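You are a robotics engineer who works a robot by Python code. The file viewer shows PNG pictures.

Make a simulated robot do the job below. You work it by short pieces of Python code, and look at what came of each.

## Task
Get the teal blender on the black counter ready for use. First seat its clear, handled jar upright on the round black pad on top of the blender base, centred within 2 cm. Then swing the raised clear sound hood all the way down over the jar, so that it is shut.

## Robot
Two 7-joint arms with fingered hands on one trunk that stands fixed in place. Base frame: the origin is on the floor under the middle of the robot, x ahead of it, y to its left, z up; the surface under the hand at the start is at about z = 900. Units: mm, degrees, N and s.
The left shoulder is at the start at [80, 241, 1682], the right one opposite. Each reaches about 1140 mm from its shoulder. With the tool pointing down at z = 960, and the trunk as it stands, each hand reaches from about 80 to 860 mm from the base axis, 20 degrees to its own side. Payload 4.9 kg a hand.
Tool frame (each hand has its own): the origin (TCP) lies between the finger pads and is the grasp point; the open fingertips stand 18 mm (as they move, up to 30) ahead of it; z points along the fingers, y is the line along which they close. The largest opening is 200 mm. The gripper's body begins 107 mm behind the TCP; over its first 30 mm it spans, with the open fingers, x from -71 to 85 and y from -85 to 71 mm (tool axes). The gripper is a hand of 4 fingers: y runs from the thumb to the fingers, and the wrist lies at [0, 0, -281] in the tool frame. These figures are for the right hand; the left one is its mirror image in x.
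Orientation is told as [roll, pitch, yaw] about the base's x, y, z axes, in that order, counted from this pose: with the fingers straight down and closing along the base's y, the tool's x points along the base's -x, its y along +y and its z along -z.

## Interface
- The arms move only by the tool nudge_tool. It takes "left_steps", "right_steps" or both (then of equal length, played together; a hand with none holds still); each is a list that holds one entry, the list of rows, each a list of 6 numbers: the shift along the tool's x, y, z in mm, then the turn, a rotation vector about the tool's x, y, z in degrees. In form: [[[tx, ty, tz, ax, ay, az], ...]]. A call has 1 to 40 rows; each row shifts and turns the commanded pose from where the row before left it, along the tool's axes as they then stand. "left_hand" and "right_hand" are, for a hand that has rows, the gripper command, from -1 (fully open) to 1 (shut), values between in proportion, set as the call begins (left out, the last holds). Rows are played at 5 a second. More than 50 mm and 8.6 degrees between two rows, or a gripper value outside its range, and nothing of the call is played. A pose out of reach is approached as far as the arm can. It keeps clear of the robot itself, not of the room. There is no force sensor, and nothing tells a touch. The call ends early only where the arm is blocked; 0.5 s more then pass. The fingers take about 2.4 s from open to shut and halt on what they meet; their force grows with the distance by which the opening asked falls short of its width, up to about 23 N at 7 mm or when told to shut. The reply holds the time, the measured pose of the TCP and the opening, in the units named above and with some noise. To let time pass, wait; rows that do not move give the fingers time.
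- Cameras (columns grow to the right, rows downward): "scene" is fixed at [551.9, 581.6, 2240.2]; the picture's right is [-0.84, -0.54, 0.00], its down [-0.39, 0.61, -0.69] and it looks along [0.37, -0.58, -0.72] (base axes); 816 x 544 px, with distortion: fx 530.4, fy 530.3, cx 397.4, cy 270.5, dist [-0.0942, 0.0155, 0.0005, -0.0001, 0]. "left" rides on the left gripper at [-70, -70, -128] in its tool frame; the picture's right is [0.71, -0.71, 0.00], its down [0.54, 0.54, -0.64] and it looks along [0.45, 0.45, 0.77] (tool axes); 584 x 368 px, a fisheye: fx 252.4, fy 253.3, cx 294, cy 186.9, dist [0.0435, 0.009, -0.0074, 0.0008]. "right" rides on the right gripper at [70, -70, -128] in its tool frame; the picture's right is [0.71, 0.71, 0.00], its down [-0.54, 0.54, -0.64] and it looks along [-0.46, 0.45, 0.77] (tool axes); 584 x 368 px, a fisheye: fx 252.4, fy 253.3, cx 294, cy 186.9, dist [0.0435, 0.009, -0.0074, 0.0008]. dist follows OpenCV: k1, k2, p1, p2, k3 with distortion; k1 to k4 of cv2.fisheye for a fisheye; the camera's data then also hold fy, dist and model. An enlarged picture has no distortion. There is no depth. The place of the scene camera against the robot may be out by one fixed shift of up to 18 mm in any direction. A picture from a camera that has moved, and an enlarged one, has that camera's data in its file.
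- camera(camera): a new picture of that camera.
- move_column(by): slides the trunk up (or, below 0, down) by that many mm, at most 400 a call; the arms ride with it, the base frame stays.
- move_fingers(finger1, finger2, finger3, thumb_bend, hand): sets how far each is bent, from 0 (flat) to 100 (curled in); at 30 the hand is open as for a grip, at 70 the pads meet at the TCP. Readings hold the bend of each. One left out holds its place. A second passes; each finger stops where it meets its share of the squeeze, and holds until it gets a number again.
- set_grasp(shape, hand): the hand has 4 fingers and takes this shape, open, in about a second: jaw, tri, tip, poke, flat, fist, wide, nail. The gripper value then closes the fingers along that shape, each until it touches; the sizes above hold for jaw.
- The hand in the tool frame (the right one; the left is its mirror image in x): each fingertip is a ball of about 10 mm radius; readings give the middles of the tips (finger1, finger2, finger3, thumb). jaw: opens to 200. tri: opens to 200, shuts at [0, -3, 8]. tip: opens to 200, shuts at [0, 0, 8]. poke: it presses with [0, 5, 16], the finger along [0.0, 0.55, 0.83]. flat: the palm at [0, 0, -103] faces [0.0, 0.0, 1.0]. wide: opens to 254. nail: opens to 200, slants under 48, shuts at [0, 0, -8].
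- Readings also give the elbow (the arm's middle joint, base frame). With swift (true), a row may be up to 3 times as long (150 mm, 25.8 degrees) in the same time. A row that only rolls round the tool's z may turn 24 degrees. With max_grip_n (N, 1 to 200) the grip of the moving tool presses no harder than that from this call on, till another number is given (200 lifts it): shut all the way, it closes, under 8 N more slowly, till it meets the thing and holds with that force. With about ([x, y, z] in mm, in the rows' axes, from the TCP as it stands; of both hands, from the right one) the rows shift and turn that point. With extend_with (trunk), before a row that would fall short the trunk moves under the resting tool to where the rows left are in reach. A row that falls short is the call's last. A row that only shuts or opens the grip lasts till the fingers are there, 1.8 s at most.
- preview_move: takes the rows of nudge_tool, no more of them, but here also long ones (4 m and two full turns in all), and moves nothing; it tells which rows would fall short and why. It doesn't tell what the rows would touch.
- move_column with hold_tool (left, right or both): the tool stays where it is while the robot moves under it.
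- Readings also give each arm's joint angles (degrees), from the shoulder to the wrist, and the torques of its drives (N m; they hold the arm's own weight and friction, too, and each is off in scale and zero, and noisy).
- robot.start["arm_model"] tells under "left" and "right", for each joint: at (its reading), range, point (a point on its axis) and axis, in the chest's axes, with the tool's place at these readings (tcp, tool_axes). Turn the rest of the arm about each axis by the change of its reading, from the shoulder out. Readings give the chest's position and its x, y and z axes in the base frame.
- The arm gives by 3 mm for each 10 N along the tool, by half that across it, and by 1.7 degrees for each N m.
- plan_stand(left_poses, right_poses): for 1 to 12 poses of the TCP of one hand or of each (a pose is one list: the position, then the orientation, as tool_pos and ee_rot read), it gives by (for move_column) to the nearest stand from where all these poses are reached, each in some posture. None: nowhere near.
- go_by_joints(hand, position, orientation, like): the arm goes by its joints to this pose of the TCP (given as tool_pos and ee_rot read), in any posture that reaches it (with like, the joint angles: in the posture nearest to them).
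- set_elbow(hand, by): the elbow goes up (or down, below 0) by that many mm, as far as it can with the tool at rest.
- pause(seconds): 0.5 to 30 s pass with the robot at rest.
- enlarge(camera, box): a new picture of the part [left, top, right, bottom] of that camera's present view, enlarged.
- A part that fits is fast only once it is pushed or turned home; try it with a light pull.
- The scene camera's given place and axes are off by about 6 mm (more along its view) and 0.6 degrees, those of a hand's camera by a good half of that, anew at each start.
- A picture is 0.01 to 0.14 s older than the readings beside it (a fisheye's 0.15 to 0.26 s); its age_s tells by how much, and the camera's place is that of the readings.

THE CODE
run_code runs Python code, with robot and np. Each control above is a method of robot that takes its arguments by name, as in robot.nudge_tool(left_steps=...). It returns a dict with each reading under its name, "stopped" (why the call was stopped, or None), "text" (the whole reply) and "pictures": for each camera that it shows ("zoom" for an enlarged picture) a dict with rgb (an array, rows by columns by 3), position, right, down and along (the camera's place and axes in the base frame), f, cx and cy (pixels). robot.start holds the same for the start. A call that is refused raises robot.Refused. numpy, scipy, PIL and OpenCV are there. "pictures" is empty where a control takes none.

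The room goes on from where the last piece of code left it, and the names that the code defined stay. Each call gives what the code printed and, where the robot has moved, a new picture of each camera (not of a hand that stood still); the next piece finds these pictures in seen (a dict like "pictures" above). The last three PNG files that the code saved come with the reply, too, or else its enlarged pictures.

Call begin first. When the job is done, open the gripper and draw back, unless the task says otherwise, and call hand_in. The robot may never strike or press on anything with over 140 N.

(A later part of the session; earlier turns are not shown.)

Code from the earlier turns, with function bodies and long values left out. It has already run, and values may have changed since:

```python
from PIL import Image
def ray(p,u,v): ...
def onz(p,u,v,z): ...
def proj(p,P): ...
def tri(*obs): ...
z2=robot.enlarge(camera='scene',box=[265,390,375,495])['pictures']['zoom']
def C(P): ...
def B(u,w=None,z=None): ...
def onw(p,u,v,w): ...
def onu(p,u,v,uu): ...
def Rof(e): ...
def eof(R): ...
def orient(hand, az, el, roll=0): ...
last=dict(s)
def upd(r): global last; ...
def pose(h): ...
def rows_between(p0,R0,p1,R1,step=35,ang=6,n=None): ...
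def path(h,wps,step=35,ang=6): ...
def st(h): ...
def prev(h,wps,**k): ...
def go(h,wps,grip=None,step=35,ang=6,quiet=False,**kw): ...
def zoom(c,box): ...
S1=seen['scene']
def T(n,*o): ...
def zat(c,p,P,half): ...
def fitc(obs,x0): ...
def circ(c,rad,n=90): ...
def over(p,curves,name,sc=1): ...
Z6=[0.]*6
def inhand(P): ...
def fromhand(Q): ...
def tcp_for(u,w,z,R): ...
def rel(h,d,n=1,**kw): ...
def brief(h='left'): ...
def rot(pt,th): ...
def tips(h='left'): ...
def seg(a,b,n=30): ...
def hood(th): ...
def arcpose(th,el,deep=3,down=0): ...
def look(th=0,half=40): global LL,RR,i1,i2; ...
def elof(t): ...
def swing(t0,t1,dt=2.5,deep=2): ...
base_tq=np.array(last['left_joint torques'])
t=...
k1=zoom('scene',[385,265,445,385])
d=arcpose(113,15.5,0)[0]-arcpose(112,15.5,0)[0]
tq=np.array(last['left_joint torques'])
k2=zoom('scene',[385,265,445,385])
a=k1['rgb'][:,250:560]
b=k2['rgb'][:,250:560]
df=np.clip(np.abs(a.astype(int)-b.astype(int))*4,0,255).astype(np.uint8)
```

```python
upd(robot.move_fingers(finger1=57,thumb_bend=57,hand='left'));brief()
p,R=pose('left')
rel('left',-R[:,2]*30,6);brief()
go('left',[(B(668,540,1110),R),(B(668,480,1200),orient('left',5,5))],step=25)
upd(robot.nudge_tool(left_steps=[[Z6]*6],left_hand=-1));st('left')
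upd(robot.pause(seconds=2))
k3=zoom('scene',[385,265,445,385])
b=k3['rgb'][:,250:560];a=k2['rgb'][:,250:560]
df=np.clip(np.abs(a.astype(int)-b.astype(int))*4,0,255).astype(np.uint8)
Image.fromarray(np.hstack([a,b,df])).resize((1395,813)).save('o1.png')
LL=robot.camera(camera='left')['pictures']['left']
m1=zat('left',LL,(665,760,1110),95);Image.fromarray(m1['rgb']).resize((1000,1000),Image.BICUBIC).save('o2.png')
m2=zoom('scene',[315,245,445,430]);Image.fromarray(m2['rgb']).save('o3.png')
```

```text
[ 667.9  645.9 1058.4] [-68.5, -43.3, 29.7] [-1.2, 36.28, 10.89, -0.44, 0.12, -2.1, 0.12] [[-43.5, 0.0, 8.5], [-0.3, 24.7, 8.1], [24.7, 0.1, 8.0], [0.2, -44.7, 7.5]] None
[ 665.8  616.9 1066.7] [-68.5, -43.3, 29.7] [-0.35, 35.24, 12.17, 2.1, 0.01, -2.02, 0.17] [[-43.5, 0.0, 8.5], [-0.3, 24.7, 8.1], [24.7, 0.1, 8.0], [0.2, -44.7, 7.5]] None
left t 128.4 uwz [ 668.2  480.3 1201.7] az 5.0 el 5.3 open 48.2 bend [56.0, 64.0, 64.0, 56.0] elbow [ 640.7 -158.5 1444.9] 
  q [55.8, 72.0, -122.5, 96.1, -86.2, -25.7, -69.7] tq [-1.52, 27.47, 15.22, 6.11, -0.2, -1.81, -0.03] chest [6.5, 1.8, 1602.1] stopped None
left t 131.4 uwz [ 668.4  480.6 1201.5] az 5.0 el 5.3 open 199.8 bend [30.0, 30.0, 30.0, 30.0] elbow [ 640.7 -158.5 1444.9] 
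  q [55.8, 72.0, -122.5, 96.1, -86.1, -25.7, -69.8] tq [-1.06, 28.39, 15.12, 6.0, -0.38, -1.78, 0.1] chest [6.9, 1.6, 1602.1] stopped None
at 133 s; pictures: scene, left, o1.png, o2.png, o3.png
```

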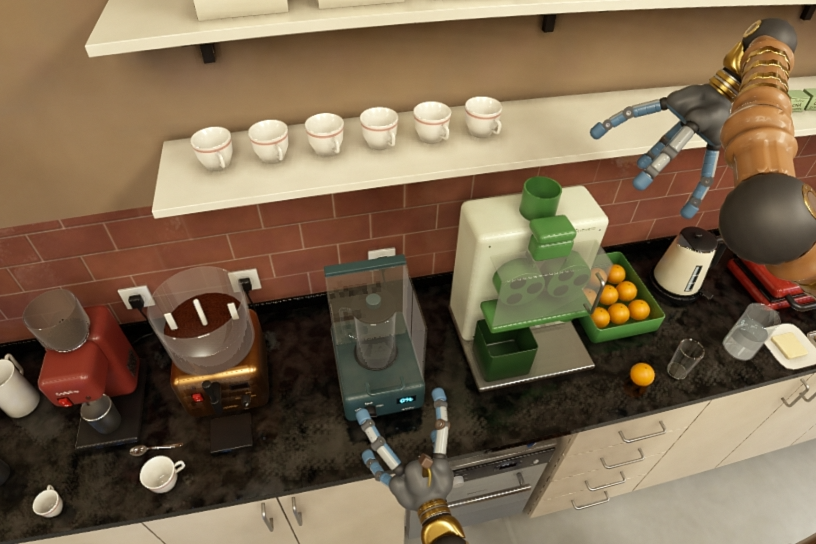

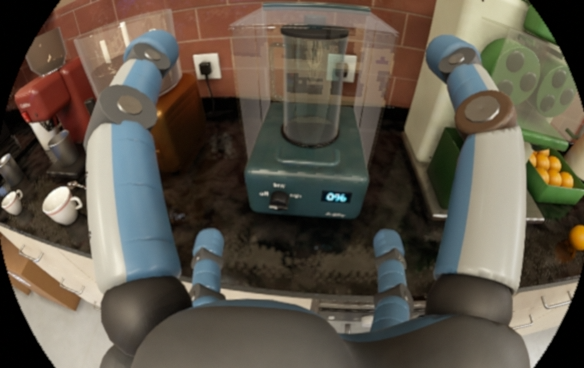

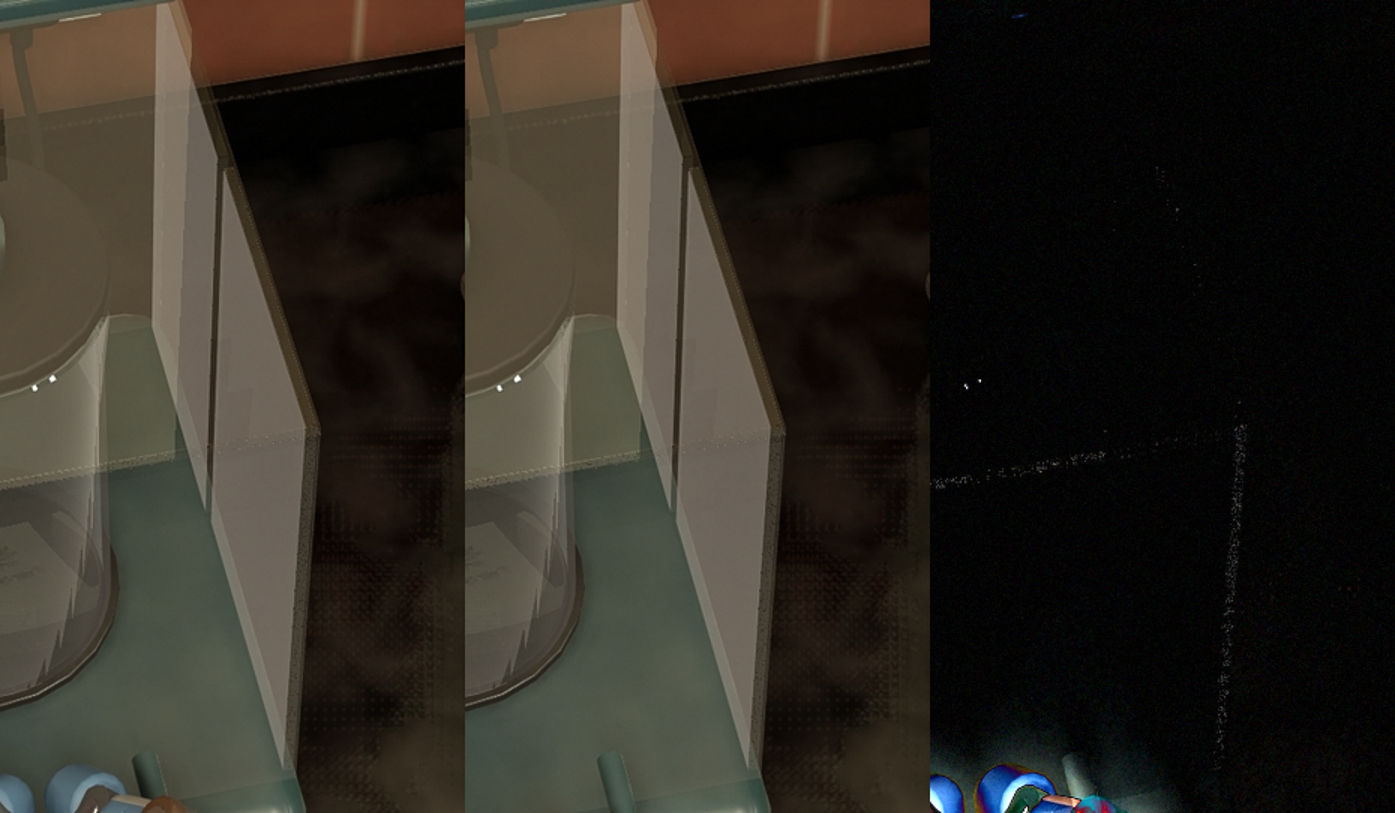

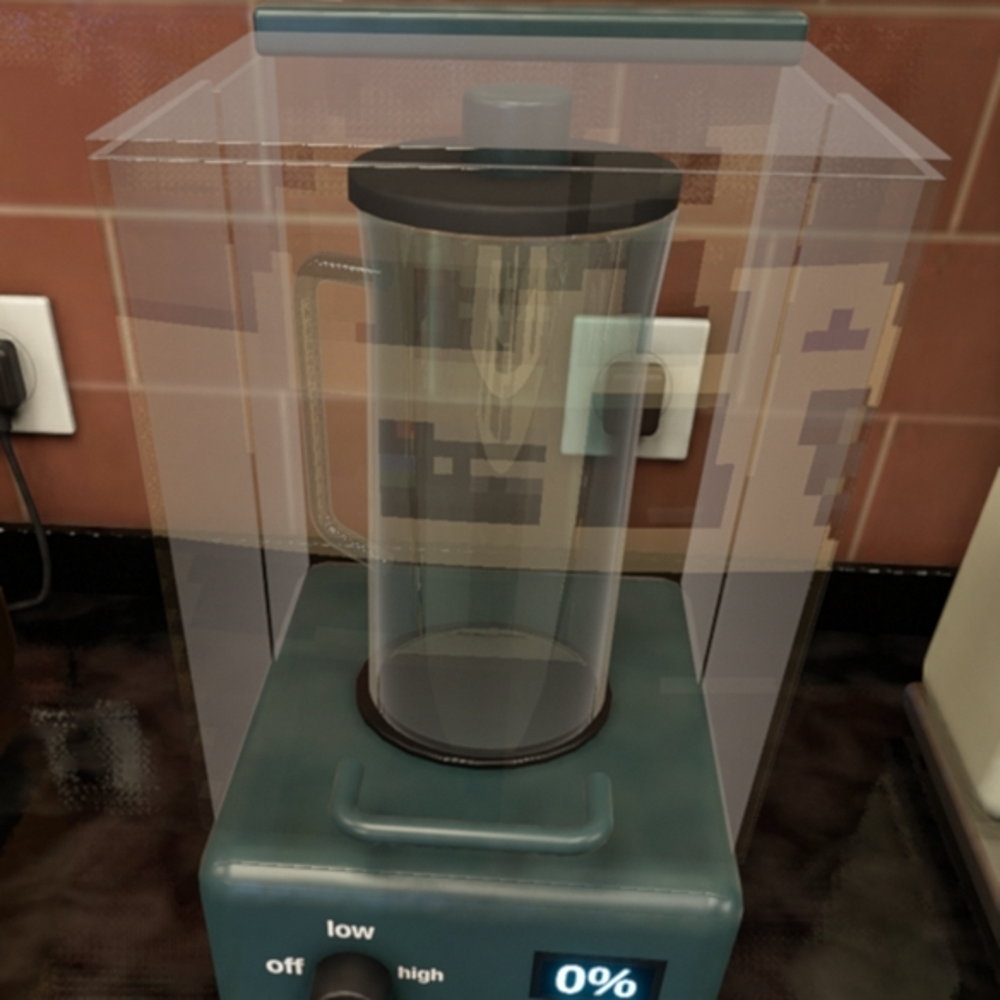

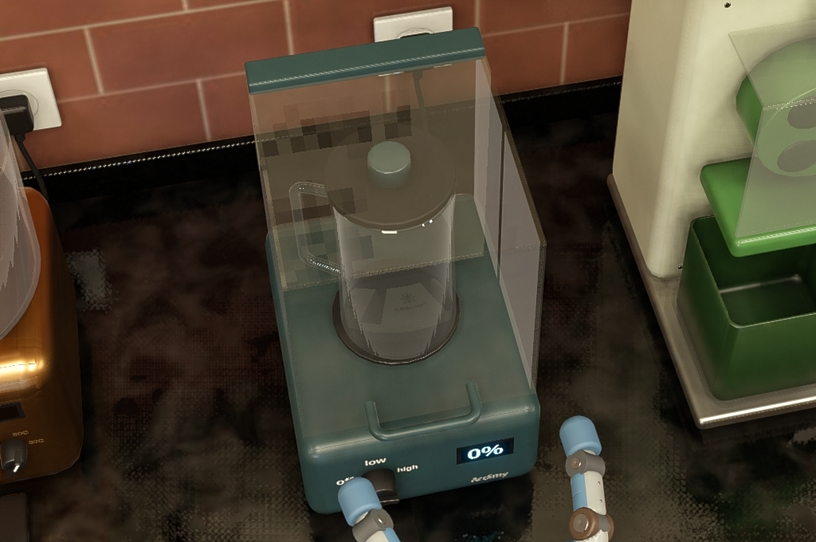

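```python
go('left',[(B(640,420,1330),orient('left',5,5))])
go('right',[(B(-30,520,1660),orient('right',-90,95))])
upd(robot.pause(seconds=2))
SF=robot.camera(camera='scene')['pictures']['scene']
df=np.clip(np.abs(SF['rgb'].astype(int)-S1['rgb'].astype(int))*3,0,255).astype(np.uint8)
Image.fromarray(df).save('o1.png')
n1=zoom('scene',[265,390,375,495])
Image.fromarray(np.hstack([z2['rgb'][:260,500:],n1['rgb'][:260,500:]])).save('o2.png')
```

```text
left t 135.0 uwz [ 642.   420.9 1327.4] az 5.2 el 5.1 open 199.8 bend [30.0, 30.0, 30.0, 30.0] elbow [ 658.1 -230.6 1534.2] 
  q [64.9, 84.1, -120.4, 116.9, -64.8, -25.6, -85.9] tq [-0.04, 26.36, 14.76, 5.56, -0.57, -1.4, 0.17] chest [6.4, 1.9, 1602.1] stopped None
right t 137.1 uwz [ -28.   521.  1661.7] az 88.6 el 85.0 open 199.8 bend [30.0, 30.0, 30.0, 30.0] elbow [ 266.1  287.  1831.9] 
  q [-40.7, 117.5, 46.8, 128.4, 44.2, 105.2, -13.3] tq [3.65, 16.95, -6.59, -6.9, -0.28, 0.21, 0.38] chest [5.0, 3.2, 1602.3] stopped None
at 139 s; pictures: scene, right, left, o1.png, o2.png
```

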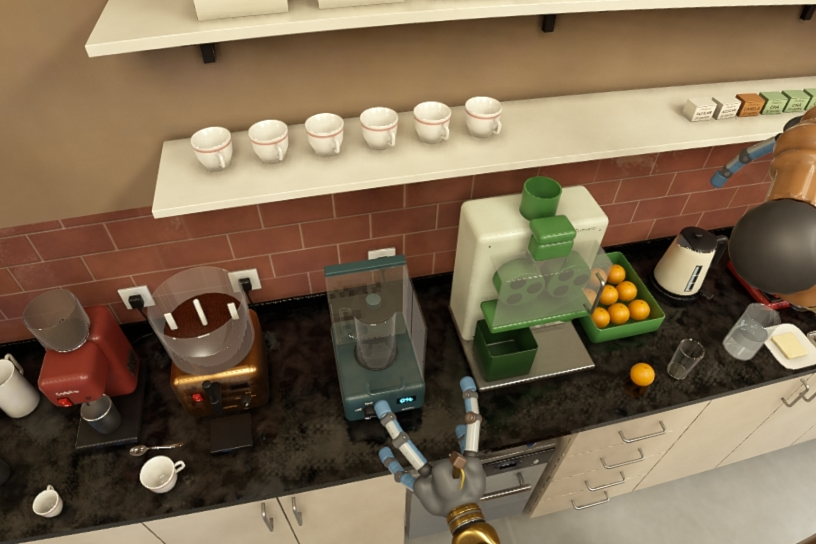

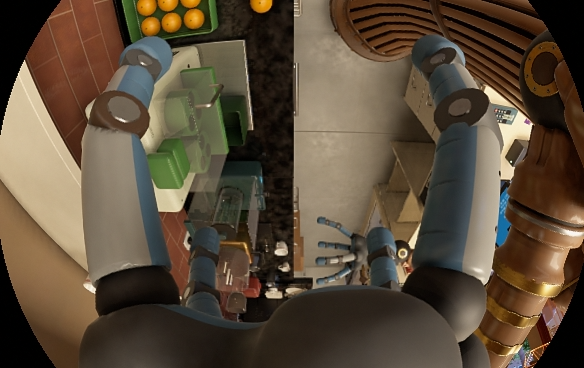

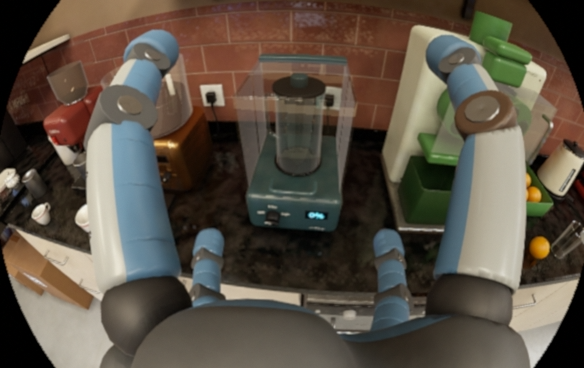

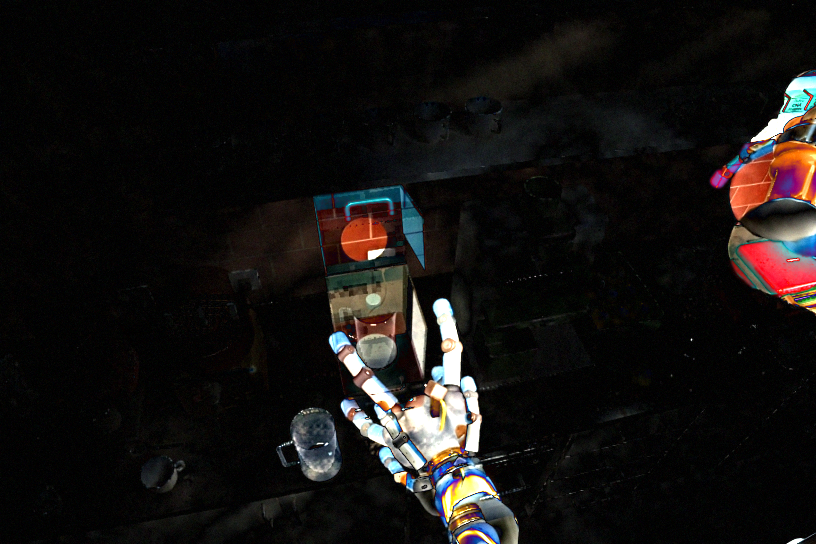

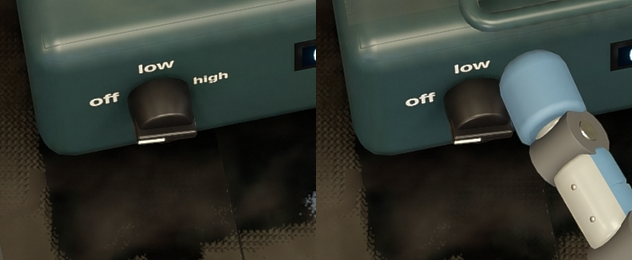

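Request:
hand_in()

```text
Handed in.
```

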